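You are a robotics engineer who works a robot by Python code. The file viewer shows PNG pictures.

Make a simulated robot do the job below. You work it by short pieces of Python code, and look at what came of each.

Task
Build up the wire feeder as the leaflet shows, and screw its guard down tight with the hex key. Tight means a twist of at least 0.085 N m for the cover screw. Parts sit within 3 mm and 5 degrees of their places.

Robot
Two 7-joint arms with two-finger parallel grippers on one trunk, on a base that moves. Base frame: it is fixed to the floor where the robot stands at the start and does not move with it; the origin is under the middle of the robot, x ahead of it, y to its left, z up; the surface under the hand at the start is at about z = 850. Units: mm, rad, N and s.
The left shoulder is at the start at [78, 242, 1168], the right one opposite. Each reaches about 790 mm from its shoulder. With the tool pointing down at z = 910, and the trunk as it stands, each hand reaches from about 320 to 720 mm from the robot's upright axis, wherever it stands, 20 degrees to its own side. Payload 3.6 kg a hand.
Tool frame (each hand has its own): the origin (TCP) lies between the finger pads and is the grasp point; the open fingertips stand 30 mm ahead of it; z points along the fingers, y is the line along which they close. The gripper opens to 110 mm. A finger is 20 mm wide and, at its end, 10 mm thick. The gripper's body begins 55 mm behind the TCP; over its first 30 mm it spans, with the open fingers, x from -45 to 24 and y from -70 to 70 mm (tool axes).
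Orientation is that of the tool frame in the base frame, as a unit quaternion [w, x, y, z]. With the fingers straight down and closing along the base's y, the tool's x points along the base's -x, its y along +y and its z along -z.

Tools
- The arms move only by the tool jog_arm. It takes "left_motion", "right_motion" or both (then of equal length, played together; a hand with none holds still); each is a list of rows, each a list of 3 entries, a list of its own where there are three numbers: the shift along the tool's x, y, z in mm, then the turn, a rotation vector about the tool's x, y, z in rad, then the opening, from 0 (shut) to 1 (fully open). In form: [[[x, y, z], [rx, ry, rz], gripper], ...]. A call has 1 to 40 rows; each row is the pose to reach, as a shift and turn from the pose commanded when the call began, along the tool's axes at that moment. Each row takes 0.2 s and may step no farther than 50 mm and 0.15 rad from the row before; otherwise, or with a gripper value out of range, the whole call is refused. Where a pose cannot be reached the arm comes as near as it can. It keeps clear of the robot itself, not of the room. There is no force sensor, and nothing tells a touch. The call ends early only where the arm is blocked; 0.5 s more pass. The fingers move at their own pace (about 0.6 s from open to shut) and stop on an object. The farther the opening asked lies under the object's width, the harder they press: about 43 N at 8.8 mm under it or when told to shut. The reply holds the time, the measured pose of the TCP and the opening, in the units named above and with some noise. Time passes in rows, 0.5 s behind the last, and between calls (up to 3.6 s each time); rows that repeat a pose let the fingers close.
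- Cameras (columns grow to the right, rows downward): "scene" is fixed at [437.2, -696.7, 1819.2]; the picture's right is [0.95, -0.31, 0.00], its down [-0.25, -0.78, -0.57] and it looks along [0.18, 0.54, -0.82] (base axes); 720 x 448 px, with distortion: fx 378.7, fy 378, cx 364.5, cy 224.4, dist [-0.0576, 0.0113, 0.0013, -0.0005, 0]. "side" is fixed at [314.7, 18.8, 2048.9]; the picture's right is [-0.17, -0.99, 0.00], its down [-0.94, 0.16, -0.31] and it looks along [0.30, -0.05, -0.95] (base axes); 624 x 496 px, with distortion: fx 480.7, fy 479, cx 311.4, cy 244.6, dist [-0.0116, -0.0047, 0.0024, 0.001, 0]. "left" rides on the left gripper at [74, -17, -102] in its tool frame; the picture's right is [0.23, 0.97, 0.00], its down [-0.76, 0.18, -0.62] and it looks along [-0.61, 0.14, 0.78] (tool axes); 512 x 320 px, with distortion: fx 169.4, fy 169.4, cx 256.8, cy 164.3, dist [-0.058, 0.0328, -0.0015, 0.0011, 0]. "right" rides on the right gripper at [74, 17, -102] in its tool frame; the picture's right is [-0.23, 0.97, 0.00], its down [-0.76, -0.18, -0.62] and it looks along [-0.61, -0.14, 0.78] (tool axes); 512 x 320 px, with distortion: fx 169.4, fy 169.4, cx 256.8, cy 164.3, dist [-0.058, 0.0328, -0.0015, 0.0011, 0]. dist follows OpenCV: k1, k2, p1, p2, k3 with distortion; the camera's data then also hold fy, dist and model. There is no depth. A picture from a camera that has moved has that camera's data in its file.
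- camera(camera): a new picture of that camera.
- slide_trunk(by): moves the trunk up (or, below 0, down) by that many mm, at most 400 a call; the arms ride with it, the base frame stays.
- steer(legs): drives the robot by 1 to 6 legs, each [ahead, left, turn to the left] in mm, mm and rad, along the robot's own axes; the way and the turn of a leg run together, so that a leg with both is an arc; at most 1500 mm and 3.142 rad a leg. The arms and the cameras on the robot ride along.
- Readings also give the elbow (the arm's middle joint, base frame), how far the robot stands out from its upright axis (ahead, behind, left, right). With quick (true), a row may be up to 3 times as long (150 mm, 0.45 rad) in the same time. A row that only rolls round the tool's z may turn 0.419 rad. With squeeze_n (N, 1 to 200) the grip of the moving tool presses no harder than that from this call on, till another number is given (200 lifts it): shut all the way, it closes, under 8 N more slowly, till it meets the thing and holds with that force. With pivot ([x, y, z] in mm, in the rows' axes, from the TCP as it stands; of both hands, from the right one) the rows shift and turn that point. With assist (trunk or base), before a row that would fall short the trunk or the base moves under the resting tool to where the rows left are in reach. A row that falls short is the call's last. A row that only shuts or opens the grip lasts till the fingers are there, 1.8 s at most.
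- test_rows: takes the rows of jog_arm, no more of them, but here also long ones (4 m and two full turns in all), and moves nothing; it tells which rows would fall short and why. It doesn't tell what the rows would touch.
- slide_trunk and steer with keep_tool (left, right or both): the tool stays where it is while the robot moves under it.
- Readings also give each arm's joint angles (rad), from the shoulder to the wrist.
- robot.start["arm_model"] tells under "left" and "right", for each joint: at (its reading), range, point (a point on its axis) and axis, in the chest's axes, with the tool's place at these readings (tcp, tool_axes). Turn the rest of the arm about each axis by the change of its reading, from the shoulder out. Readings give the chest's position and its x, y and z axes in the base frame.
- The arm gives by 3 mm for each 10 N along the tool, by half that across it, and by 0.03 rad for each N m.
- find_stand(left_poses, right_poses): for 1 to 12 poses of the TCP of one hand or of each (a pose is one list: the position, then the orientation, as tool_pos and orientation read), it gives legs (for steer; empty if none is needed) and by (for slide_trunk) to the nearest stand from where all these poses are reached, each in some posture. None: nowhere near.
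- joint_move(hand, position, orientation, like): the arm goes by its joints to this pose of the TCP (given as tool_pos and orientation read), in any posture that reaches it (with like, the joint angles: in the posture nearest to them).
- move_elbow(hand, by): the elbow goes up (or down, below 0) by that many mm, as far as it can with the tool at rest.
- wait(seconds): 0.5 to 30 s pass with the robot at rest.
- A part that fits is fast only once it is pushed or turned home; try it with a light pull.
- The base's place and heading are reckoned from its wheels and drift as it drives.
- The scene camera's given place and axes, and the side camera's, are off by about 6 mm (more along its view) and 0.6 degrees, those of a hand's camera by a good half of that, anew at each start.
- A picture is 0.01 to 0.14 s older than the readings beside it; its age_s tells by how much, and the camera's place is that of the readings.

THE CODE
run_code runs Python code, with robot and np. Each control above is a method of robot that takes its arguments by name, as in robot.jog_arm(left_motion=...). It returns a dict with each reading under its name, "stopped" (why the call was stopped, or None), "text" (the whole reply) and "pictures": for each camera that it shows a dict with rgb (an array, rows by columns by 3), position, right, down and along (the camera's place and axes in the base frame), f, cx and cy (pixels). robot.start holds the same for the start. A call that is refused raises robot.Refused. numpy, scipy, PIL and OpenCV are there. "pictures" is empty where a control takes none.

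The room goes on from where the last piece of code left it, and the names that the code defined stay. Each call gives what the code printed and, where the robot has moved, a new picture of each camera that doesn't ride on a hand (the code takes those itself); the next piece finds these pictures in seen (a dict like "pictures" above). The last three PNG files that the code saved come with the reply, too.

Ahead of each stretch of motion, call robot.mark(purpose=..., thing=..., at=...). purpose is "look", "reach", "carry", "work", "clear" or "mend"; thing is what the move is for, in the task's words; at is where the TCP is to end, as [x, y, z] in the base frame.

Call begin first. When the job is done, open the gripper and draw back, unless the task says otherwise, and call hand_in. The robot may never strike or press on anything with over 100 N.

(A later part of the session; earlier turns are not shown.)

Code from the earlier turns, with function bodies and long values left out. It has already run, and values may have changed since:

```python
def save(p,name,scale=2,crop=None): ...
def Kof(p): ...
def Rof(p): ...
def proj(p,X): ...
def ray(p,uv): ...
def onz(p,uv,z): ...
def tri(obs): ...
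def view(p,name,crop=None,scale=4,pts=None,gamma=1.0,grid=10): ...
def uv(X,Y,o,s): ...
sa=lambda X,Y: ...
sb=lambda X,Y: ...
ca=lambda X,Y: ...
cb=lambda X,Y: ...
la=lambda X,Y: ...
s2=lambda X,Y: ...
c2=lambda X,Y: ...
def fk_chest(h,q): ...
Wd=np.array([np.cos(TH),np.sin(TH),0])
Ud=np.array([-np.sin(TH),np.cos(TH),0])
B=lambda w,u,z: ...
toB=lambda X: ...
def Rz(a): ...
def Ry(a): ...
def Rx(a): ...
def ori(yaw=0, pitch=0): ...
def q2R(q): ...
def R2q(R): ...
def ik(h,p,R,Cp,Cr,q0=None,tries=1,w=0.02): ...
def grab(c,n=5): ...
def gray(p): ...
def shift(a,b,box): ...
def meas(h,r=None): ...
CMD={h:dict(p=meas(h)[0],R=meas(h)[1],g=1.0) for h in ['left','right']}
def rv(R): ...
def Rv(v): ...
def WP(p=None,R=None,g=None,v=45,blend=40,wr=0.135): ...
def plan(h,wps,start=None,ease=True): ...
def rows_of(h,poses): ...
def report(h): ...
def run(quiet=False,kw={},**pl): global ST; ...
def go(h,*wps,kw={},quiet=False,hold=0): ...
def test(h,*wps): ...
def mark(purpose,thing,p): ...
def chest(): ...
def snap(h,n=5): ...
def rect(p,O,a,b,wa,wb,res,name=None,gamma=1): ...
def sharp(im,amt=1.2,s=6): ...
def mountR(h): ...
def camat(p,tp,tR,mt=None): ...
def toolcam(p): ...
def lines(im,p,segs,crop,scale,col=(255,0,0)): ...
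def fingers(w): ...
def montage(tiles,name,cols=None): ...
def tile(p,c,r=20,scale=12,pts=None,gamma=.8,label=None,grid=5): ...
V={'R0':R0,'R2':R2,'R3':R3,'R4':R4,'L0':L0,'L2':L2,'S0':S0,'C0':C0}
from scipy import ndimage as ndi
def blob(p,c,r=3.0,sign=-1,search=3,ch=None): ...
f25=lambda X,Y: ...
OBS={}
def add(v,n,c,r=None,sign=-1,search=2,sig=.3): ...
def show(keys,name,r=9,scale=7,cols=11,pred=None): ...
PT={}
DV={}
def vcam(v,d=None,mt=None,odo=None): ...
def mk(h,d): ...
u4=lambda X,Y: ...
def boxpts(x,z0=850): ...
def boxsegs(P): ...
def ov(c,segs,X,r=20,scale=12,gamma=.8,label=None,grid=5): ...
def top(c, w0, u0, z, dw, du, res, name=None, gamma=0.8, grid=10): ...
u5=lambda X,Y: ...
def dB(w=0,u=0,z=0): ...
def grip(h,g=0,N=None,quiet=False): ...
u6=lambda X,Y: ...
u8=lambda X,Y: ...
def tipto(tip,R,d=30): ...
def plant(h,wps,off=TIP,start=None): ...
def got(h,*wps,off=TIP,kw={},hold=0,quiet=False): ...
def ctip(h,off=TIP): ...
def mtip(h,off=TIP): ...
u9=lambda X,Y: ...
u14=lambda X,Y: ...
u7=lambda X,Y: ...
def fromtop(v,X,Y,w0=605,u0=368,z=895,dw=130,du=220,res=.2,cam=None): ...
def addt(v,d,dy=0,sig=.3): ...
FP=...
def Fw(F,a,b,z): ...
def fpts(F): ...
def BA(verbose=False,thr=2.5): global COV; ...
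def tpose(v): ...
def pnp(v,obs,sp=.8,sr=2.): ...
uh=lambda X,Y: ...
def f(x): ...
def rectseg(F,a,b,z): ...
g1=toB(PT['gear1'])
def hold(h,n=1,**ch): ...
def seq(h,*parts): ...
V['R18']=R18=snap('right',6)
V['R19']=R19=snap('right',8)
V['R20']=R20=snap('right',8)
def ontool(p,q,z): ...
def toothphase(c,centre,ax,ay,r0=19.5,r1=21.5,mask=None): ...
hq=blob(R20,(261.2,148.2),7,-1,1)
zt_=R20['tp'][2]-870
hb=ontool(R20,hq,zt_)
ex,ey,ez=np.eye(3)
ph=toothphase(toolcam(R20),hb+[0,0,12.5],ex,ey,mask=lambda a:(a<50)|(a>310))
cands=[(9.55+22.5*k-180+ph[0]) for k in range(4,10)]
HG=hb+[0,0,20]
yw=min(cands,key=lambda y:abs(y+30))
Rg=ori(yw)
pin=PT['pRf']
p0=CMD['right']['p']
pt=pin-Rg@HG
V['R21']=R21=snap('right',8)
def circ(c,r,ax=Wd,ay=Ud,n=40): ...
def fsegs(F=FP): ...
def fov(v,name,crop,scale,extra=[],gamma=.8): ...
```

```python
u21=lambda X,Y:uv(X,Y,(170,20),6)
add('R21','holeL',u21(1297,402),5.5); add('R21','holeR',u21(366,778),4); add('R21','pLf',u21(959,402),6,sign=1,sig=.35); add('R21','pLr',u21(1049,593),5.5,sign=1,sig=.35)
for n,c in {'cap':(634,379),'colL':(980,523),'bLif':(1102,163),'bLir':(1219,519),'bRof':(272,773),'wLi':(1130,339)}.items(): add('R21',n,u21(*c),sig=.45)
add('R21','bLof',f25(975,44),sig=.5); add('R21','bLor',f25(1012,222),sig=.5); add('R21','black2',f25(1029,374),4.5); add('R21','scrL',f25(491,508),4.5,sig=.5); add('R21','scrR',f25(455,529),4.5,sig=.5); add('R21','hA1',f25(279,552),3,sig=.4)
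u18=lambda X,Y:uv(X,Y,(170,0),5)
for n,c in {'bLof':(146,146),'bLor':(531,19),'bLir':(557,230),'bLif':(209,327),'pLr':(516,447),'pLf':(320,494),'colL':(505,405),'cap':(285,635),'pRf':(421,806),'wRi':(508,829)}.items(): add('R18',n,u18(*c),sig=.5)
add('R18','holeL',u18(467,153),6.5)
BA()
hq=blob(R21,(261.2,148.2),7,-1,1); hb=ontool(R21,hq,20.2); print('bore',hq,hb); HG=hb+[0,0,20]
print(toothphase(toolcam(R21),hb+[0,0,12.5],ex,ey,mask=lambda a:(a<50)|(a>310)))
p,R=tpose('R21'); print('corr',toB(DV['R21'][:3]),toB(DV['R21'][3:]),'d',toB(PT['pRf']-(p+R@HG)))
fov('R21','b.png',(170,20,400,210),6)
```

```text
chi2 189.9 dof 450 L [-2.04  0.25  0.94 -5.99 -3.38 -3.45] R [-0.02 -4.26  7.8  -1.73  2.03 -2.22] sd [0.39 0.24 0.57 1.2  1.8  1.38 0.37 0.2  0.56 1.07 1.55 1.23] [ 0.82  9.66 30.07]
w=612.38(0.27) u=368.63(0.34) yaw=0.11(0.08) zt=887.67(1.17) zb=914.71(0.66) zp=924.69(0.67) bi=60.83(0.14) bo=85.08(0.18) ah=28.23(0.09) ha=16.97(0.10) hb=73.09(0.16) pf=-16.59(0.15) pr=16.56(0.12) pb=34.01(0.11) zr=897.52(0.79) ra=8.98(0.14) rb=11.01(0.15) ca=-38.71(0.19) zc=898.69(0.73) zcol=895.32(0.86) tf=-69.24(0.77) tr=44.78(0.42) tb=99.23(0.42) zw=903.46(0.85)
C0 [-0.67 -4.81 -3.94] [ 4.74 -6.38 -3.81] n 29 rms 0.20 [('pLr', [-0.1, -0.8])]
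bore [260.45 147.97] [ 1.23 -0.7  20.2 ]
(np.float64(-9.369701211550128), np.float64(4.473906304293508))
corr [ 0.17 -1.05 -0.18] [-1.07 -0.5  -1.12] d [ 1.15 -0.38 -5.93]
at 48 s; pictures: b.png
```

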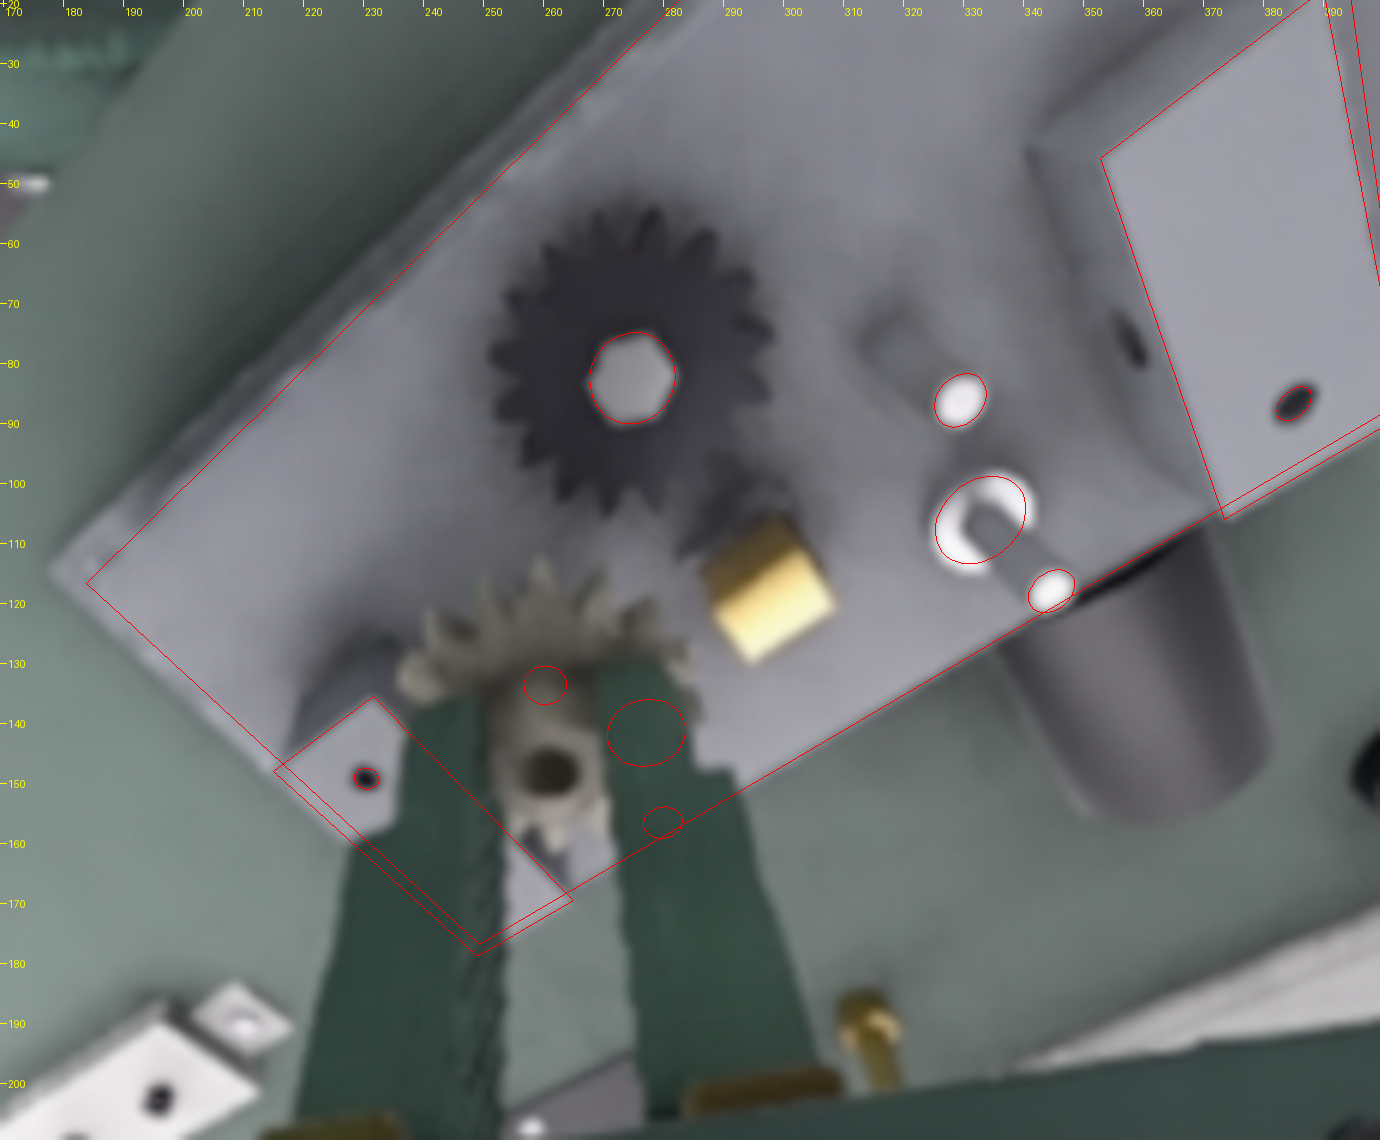

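```python
p0=CMD['right']['p']
go('right',WP(p0+dB(1.1,-.4,-3.5),v=4,blend=0),WP(p0+dB(1.1,-.4,-12),v=3))
V['R22']=R22=snap('right',6); tile(R22,(260,140),35,14).save('a.png')
```

```text
t 49.4 rows 5 chest [ 273.12  273.57 1170.6 ]
right at [596.11 333.84 960.2 ] err [-1.94  0.09  0.33] mrad [-2.  4. -2.] w 15.1 q [ 1.89  0.02 -1.78  1.74 -1.92  1.61 -1.5 ]
at 49 s; pictures: scene, side, a.png
```

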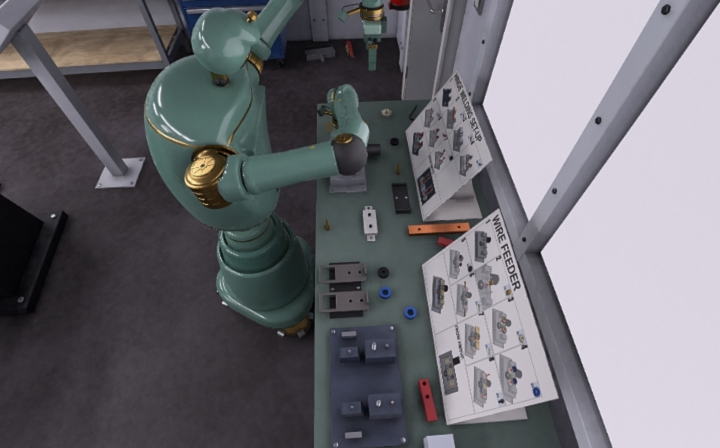

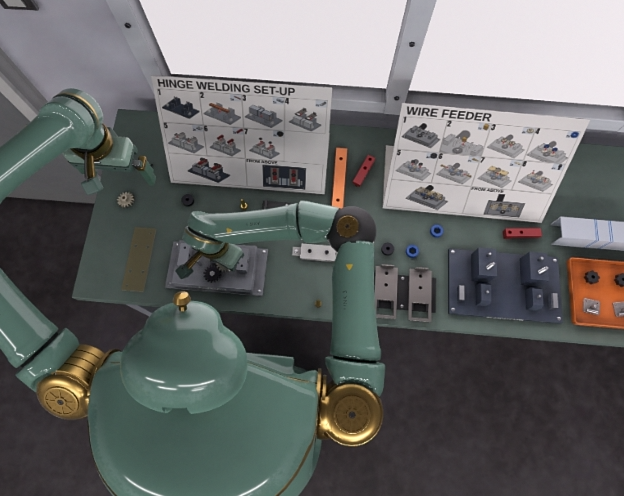

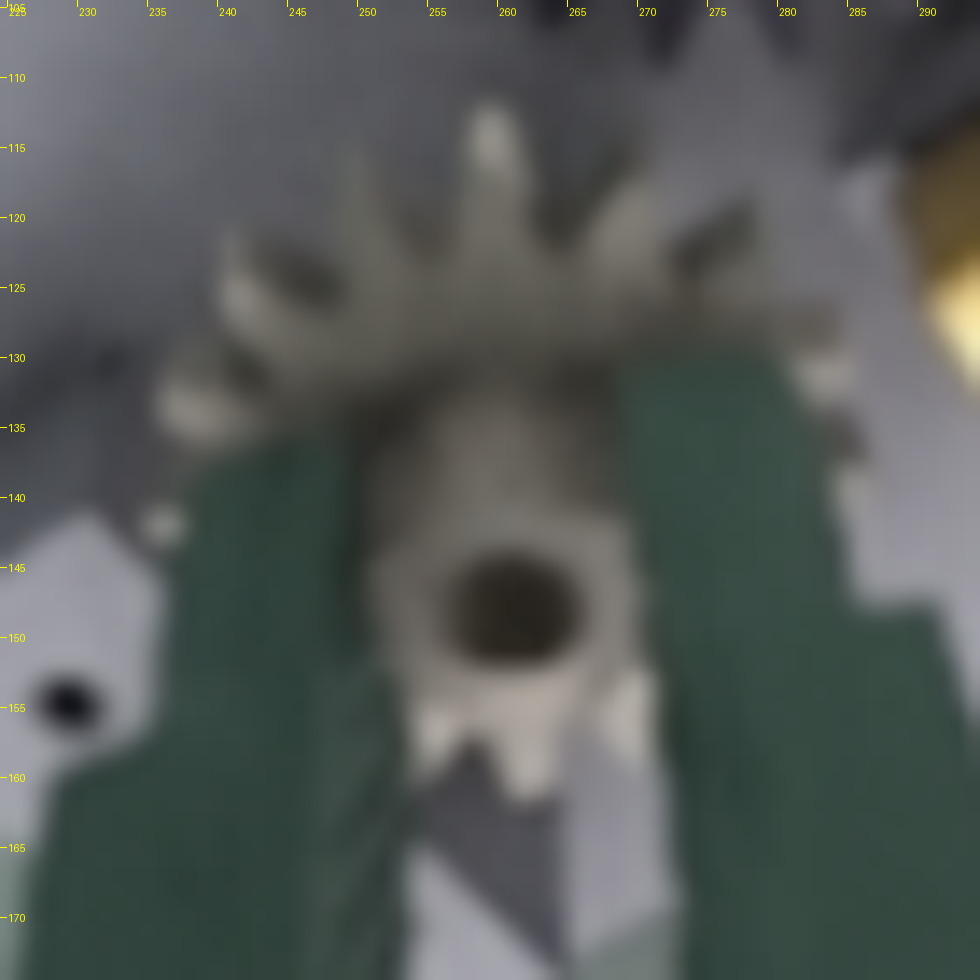

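```python
p0=CMD['right']['p']
go('right',WP(p0+dB(-.7,-.3,-22),v=10,blend=0),WP(p0+dB(-.7,-.3,-32),v=4))
V['R23']=R23=snap('right',6); view(R23,'a.png',(200,50,340,190),8,gamma=.7)
```

```text
t 50.7 rows 6 chest [ 272.97  273.74 1170.8 ]
right at [595.77 334.37 930.5 ] err [-1.58  0.92  2.63] mrad [-2.  0. -4.] w 15.1 q [ 1.84  0.01 -1.82  1.73 -1.96  1.56 -1.47]
at 51 s; pictures: scene, side, a.png
```

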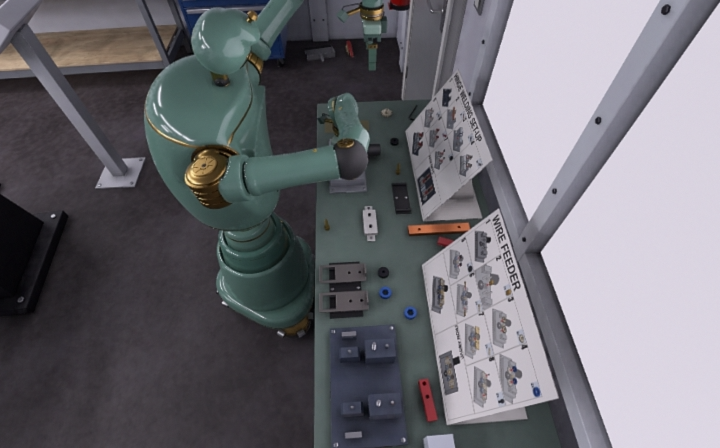

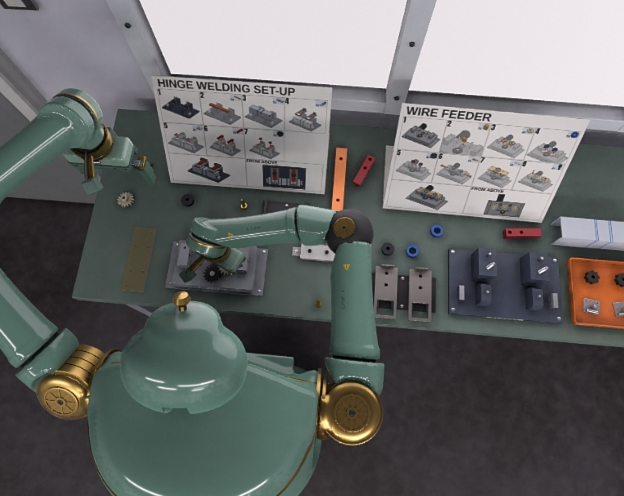

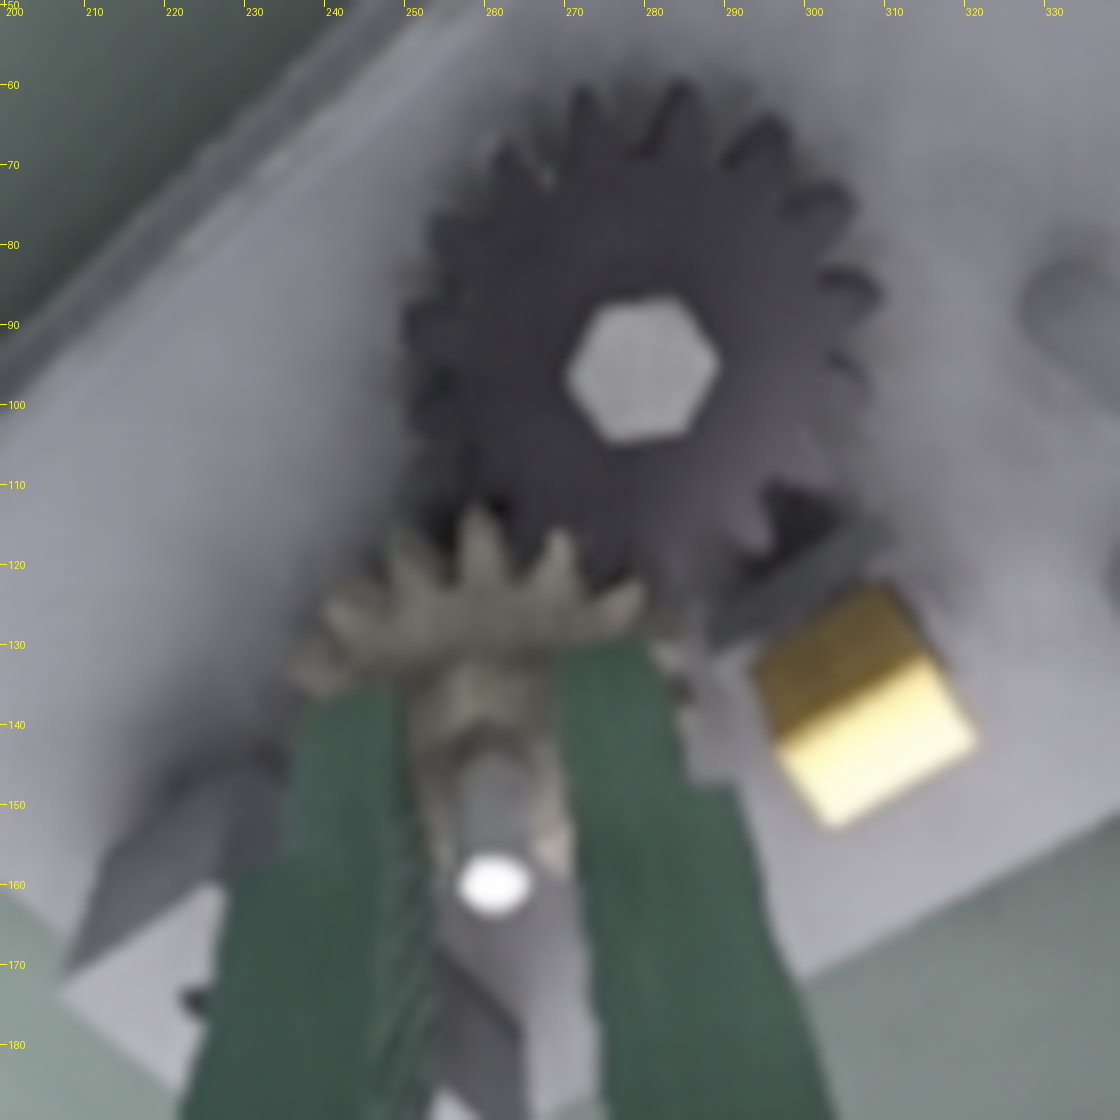

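```python
go('right',WP(CMD['right']['p']+dB(z=-2.5),v=3))
```

```text
t 51.2 rows 1 chest [ 272.63  273.45 1171.4 ]
right at [595.87 334.4  930.4 ] err [-1.49  0.95  5.03] mrad [-2.  0. -4.] w 15.1 q [ 1.84  0.01 -1.82  1.73 -1.96  1.56 -1.47]
at 51 s; pictures: scene, side
```

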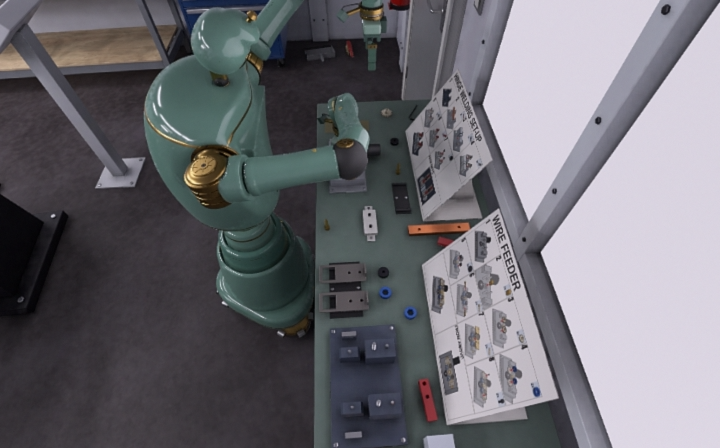

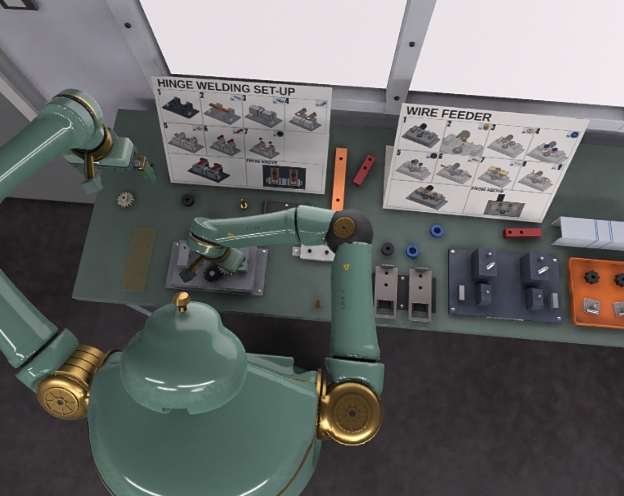

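```python
p0=CMD['right']['p']
mark("clear","gear",p0+dB(z=50))
run(right=seq('right',[WP(p0+dB(-.8,.4,4.2),v=7)],('g',0.205,2),[WP(p0+dB(-.8,.4,50),v=30)]))
V['R24']=R24=snap('right',8)
fov('R24','a.png',(190,30,400,200),6)
montage([top(vcam('R24'),585,350,897.5,80,80,.1),top(vcam('R24'),585,350,910,80,80,.1)],'b.png',2)
b1=toB(onz(vcam('R4'),f25(362,261),862)); b2=toB(onz(vcam('R4'),f25(335,390),862)); print(b1,b2,toB(PT['black1']),toB(PT['black2']))
montage([top(vcam('R4'),b[0],b[1],862,50,50,.1) for b in (b1,b2,toB(PT['black1']))]+[top(vcam('C0'),b[0],b[1],862,50,50,.1) for b in (b1,b2,toB(PT['black1']))],'c.png',3)
```

```text
t 53.1 rows 6 chest [ 273.36  273.84 1170.1 ]
right at [597.52 334.   977.3 ] err [0.97 0.15 1.93] mrad [ 0.  0. -4.] w 22.8 q [ 1.93  0.03 -1.76  1.75 -1.89  1.62 -1.51]
[ 686.64 -125.78  862.  ] [ 746.55 -186.35  862.  ] [688.32 -64.   861.  ] [778.05 474.34 862.57]
at 53 s; pictures: scene, side, a.png, b.png, c.png
```

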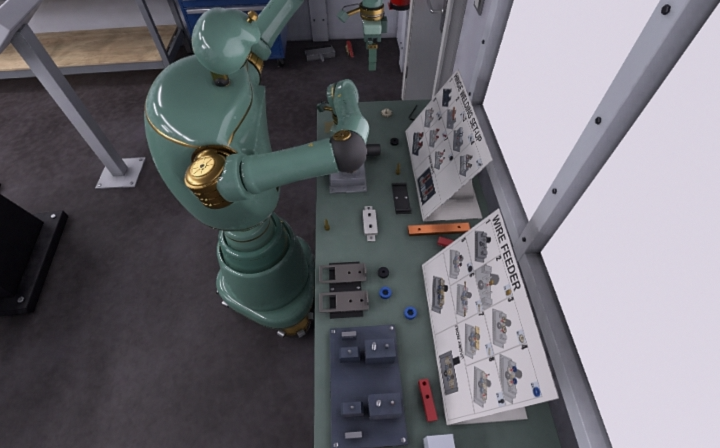

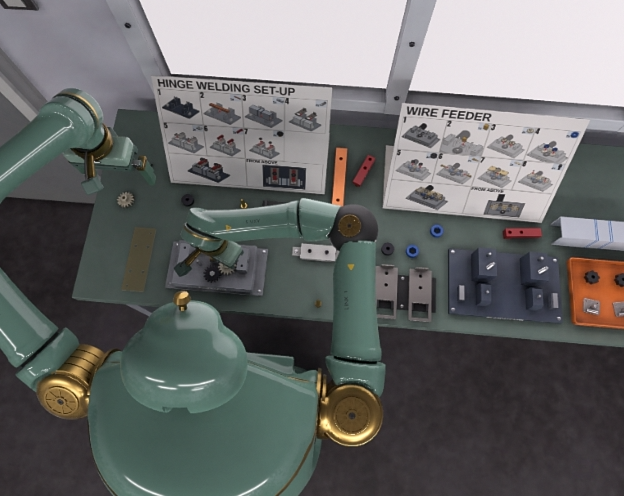

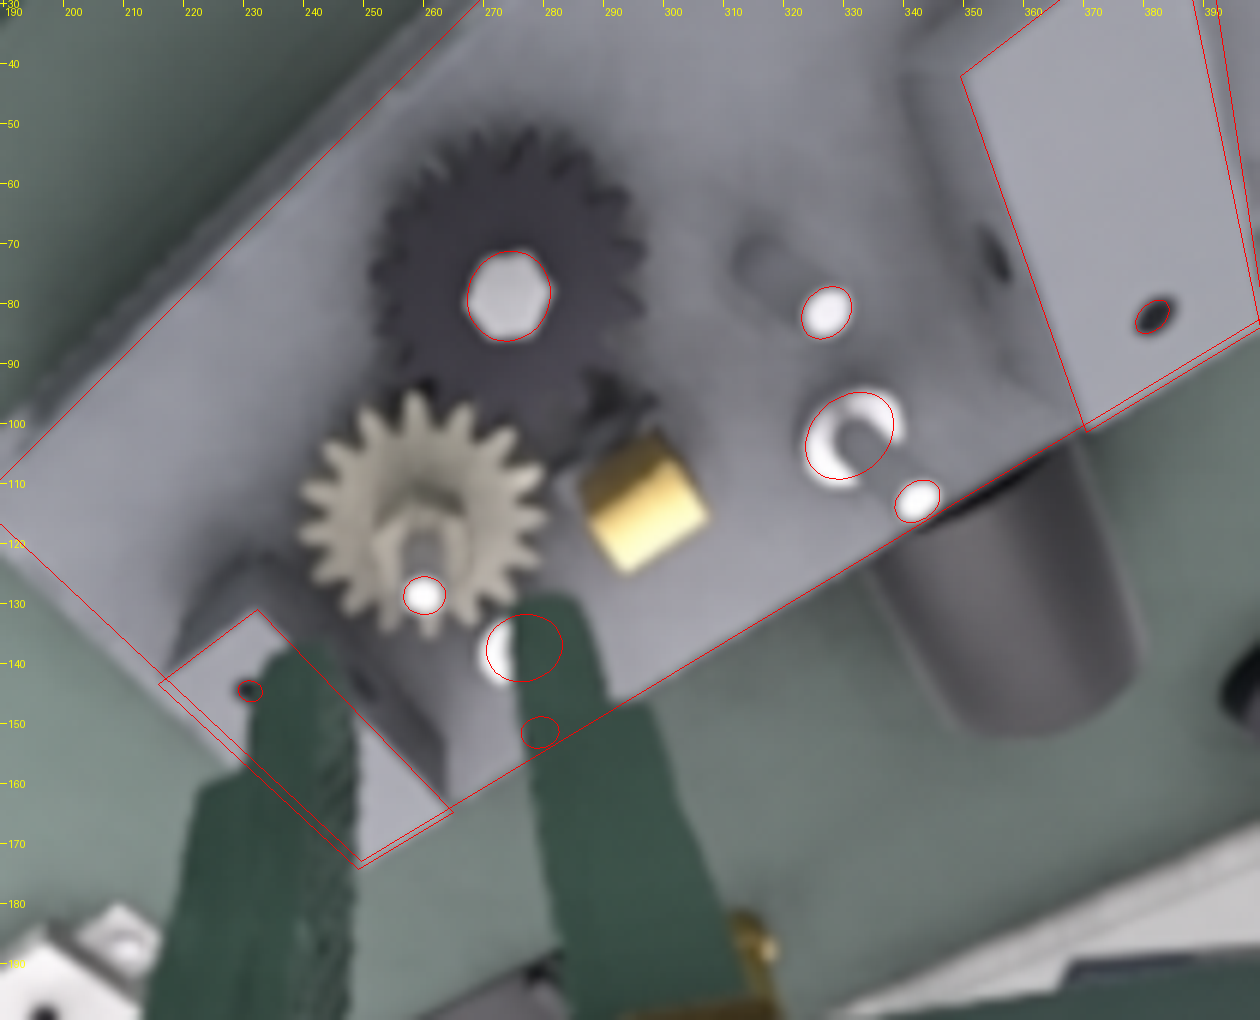

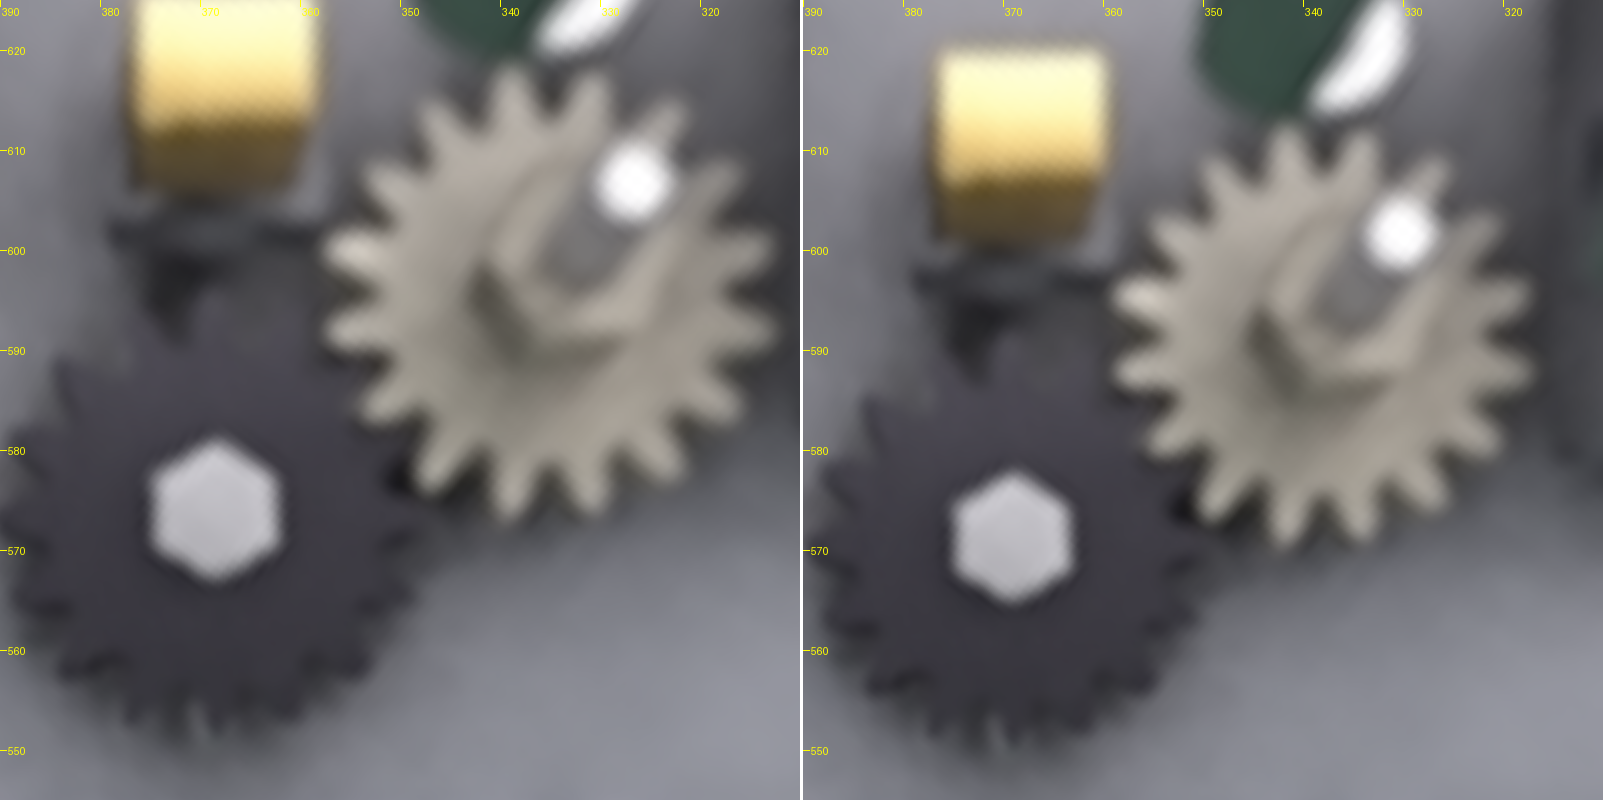

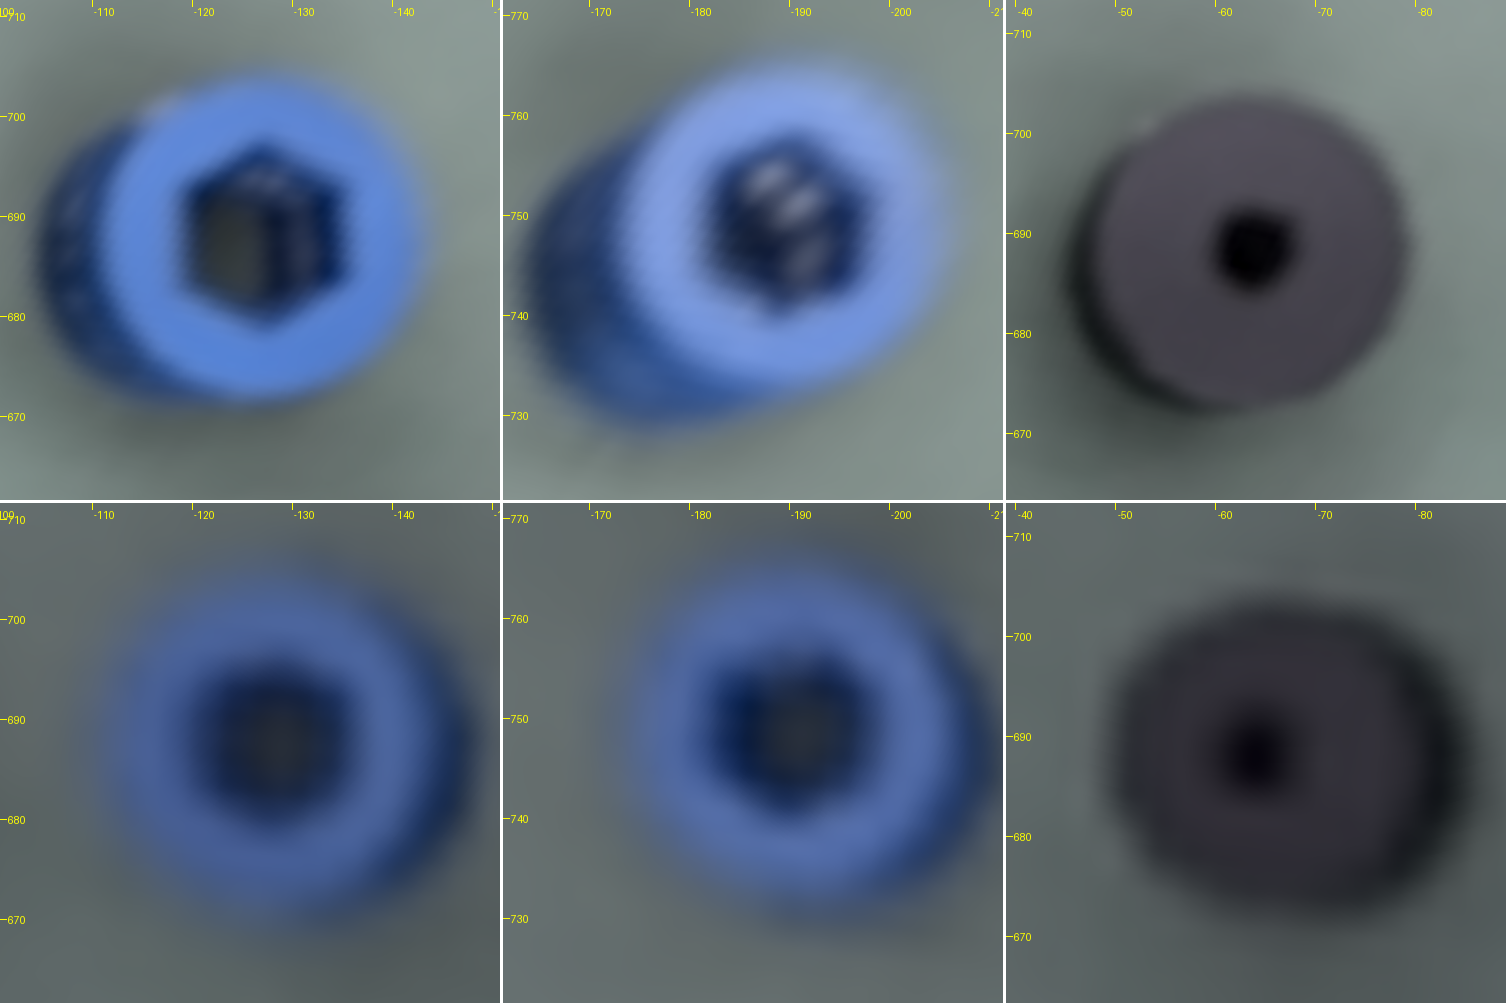

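```python
u24=lambda X,Y:uv(X,Y,(190,30),6)
add('R24','holeL',u24(1157,314),5.5)
for n,c in {'pLf':(828,313),'pLr':(917,501),'pRf':(424,596)}.items(): add('R24',n,u24(*c),5.5,sign=1,sig=.35)
for n,c in {'cap':(509,296),'colL':(854,437),'bLif':(962,76),'bRof':(161,683),'wLi':(994,255),'bRir':(453,811)}.items(): add('R24',n,u24(*c),sig=.45)
u23=lambda X,Y:uv(X,Y,(200,50),8)
add('R23','pRf',u23(494,884),7,sign=1,sig=.35); add('R23','cap',u23(643,371),sig=.35); add('R23','bRof',u23(58,995),sig=.5)
def stretch(ps,N):
    # resample a pose list to N rows is not needed; shorter lists simply wait
    return ps
mark("reach","gear",B(764.6,640,890))
pr=plan('right',[WP(B(620,250,1000),blend=50),WP(B(685,-110,965),ori(-30),0.42,blend=50),WP(B(687.5,-127.5,915),v=30)])
pl=plan('left',[WP(B(755,625,1000),ori(5),0.3,blend=50),WP(B(764.6,640,920),ori(8),v=30)])
run(left=pl,right=pr)
V['L3']=L3=snap('left',8); V['R25']=R25=snap('right',8)
view(L3,'a.png',None,2.5,grid=50); view(R25,'b.png',None,2.5,grid=50)
montage([top(vcam('L3'),764.6,640,857.5,60,60,.1),top(vcam('L3'),764.6,640,870,60,60,.1),top(vcam('R25'),687.7,-127,862,60,60,.1)],'c.png',3)
```

```text
t 56.3 rows 13 chest [ 273.08  272.53 1171.9 ]
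left at [763.81 636.45 921.4 ] err [-0.79 -3.55  1.4 ] mrad [ 1.  4. -5.] w 33.3 q [ 1.75  0.94 -1.78  1.44  2.1  -1.65  1.13]
right at [ 686.62 -124.91  915.9 ] err [-0.88  2.59  0.9 ] mrad [ 4.  1. -0.] w 46.3 q [ 1.98  1.16 -2.09  1.75 -1.96  1.5  -2.5 ]
at 56 s; pictures: scene, side, a.png, b.png, c.png
```

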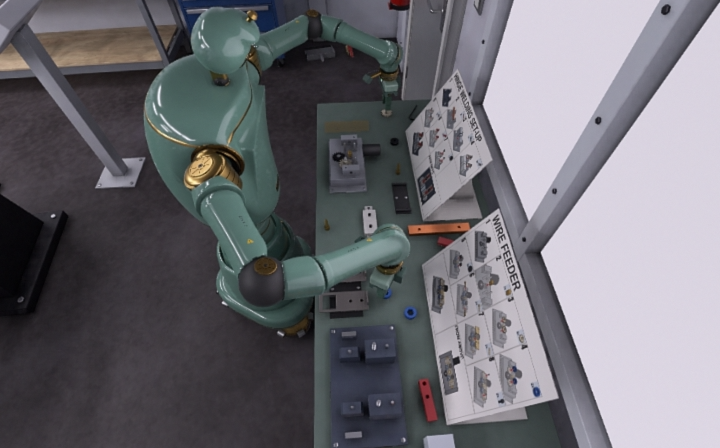

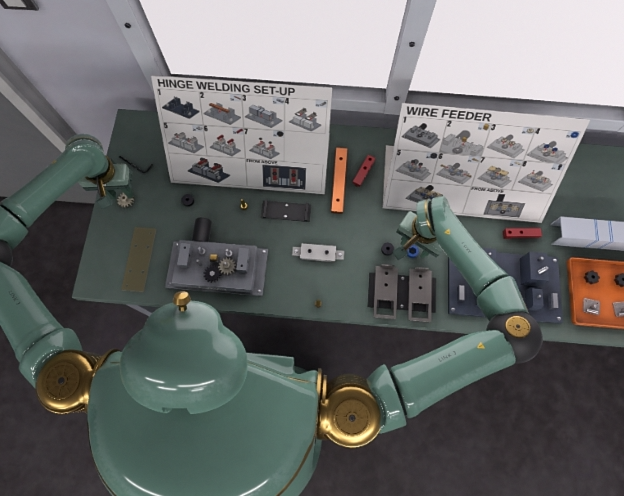

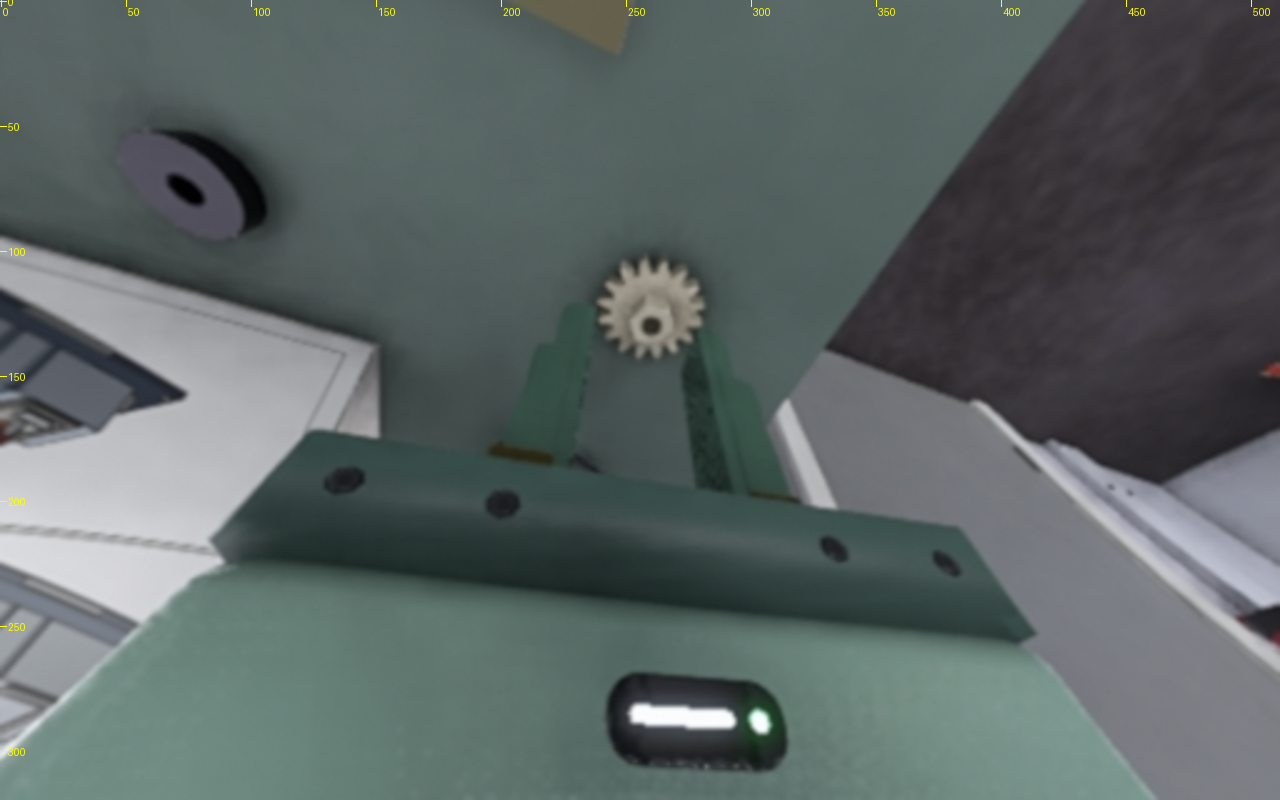

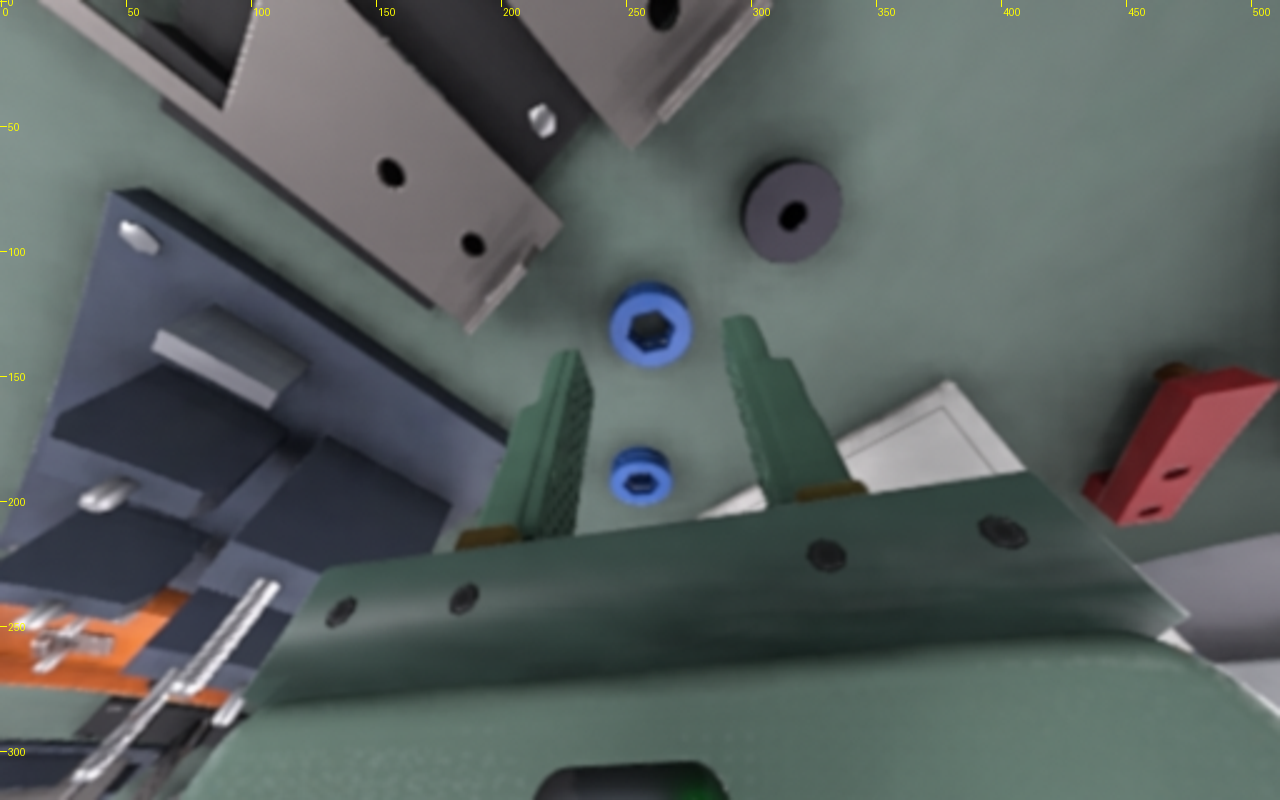

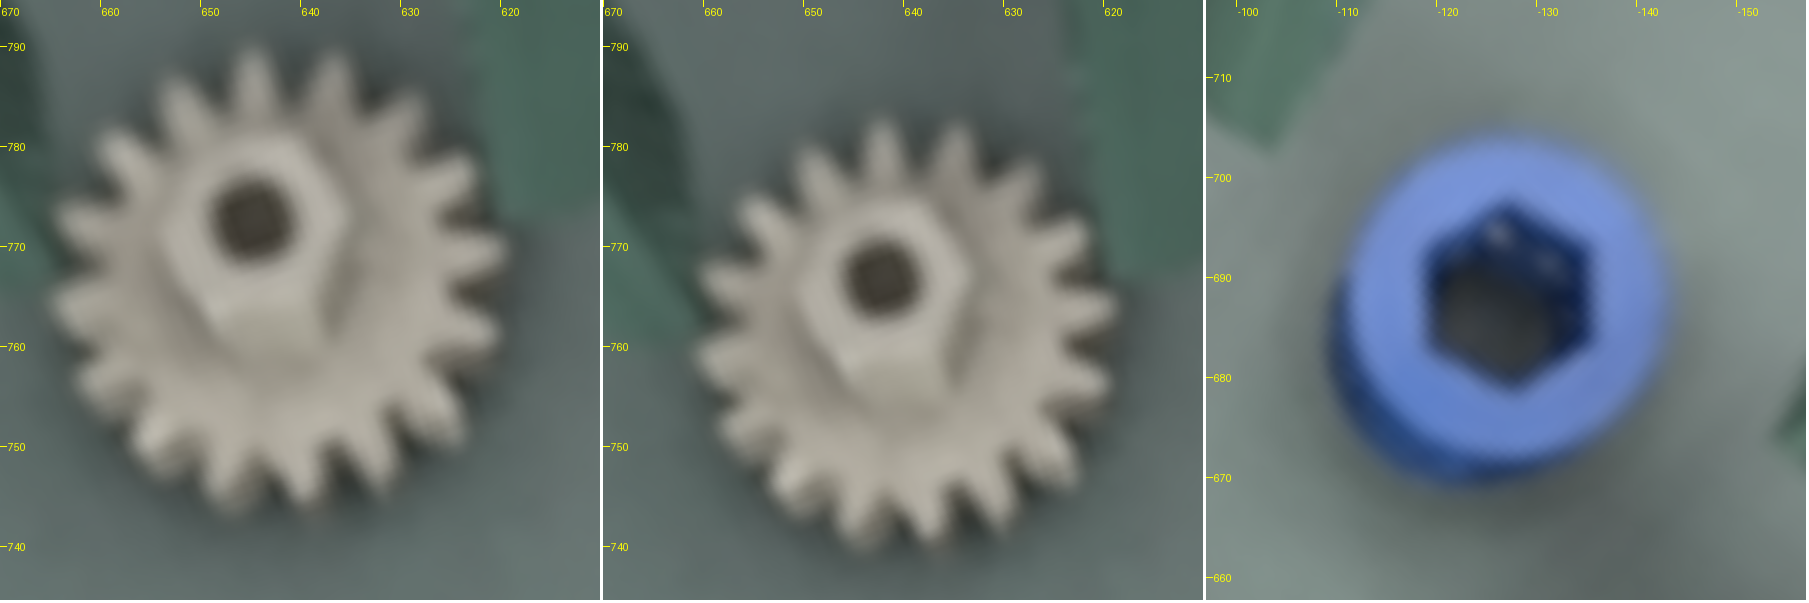

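```python
add('L3','gear2',f25(651,325),7,sig=.35); add('L3','black2',f25(185,189),11,sig=.5)
add('R25','hB1',f25(391,172),8); add('R25','hB2',f25(473,244),7); add('R25','black1',f25(793,215),8); add('R25','lBL',f25(951,379),sig=.7)
print(toothphase(vcam('L3'),B(766.7,642,857.5),Wd,Ud))
pL=CMD['left']['p']; pR=CMD['right']['p']
pl=plan('left',[WP(pL+dB(2.7,5.0,-12),ori(33),v=12,blend=5),WP(pL+dB(2.7,5.0,-32.3),g=.25,v=12)])
pr=plan('right',[WP(pR+dB(1.4,-2.1,-12),v=12,blend=5),WP(pR+dB(1.4,-2.1,-34.2),g=.38,v=12)])
run(left=pl,right=pr)
V['L4']=L4=snap('left',6); V['R26']=R26=snap('right',6)
montage([tile(L4,(253,135),35,10),tile(R26,(260,140),35,10)],'a.png',2)
```

```text
(np.float64(6.90198675127072), np.float64(17.45944778115326))
t 58.2 rows 6 chest [ 273.17  272.55 1171.9 ]
left at [766.17 644.5  889.5 ] err [-1.13 -0.5   1.8 ] mrad [-3.  1. -2.] w 27.1 q [ 1.7   0.92 -1.82  1.39  2.06 -1.54  1.5 ]
right at [ 687.6 -129.1  882.4] err [-1.3  0.5  1.6] mrad [ 2. -0. -3.] w 42.4 q [ 1.89  1.14 -2.09  1.71 -1.95  1.41 -2.47]
at 58 s; pictures: scene, side, a.png
```

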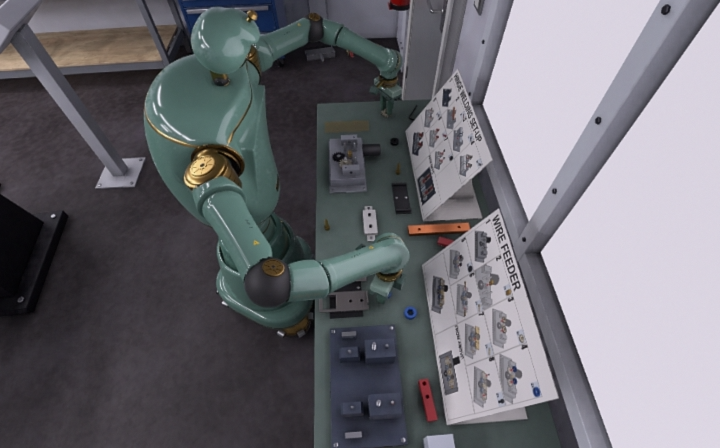

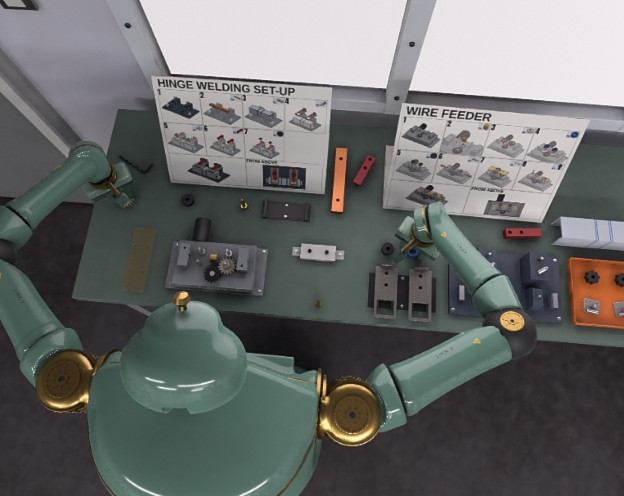

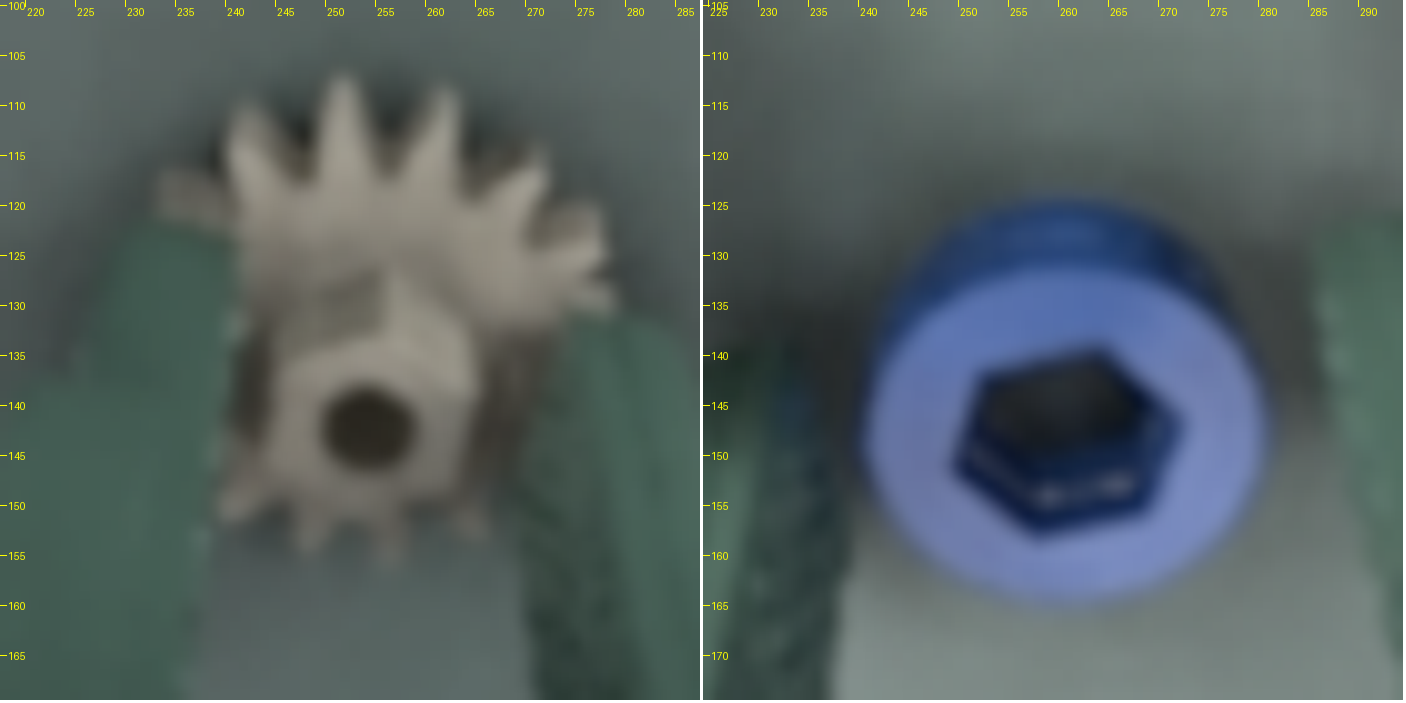

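```python
cr=dict(CMD['right']); cr['p']=cr['p']+dB(0,0,-1.5); cl=dict(CMD['left']); cl['p']=cl['p']+dB(.3,-1,-.5)
run(left=[cl,dict(cl,g=0),dict(cl,g=0)],right=[cr,dict(cr,g=0),dict(cr,g=0)])
V['L5']=L5=snap('left',8); V['R27']=R27=snap('right',8)
montage([tile(L5,(253,135),35,10),tile(R27,(260,140),35,10)],'a.png',2)
hq=blob(L5,(254,142),7,-1,2); zt_=L5['tp'][2]-870; hbL=ontool(L5,hq,zt_); print('bore',hq,hbL)
phL=toothphase(toolcam(L5),hbL+[0,0,12.5],ex,ey,mask=lambda a:(a<50)|(a>310)); print(phL)
candsL=[(-9.55+22.5*k-180+phL[0]) for k in range(7,12)]; print(candsL)
```

```text
t 59.1 rows 3 chest [ 272.95  272.6  1171.9 ]
left at [766.9  643.65 888.9 ] err [-0.7  -0.35  1.7 ] mrad [-3.  1. -2.] w 15.0 q [ 1.7   0.92 -1.82  1.39  2.06 -1.54  1.5 ]
right at [ 688.46 -129.6   879.4 ] err [-0.44  0.    0.1 ] mrad [ 2.  2. -3.] w 31.1 q [ 1.89  1.13 -2.09  1.71 -1.95  1.4  -2.47]
bore [258.96 143.78] [-0.12  2.57 18.9 ]
(np.float64(-1.6943283207428337), np.float64(14.202775289519913))
[np.float64(-33.744328320742845), np.float64(-11.244328320742845), np.float64(11.255671679257155), np.float64(33.755671679257155), np.float64(56.255671679257155)]
at 59 s; pictures: scene, side, a.png
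```

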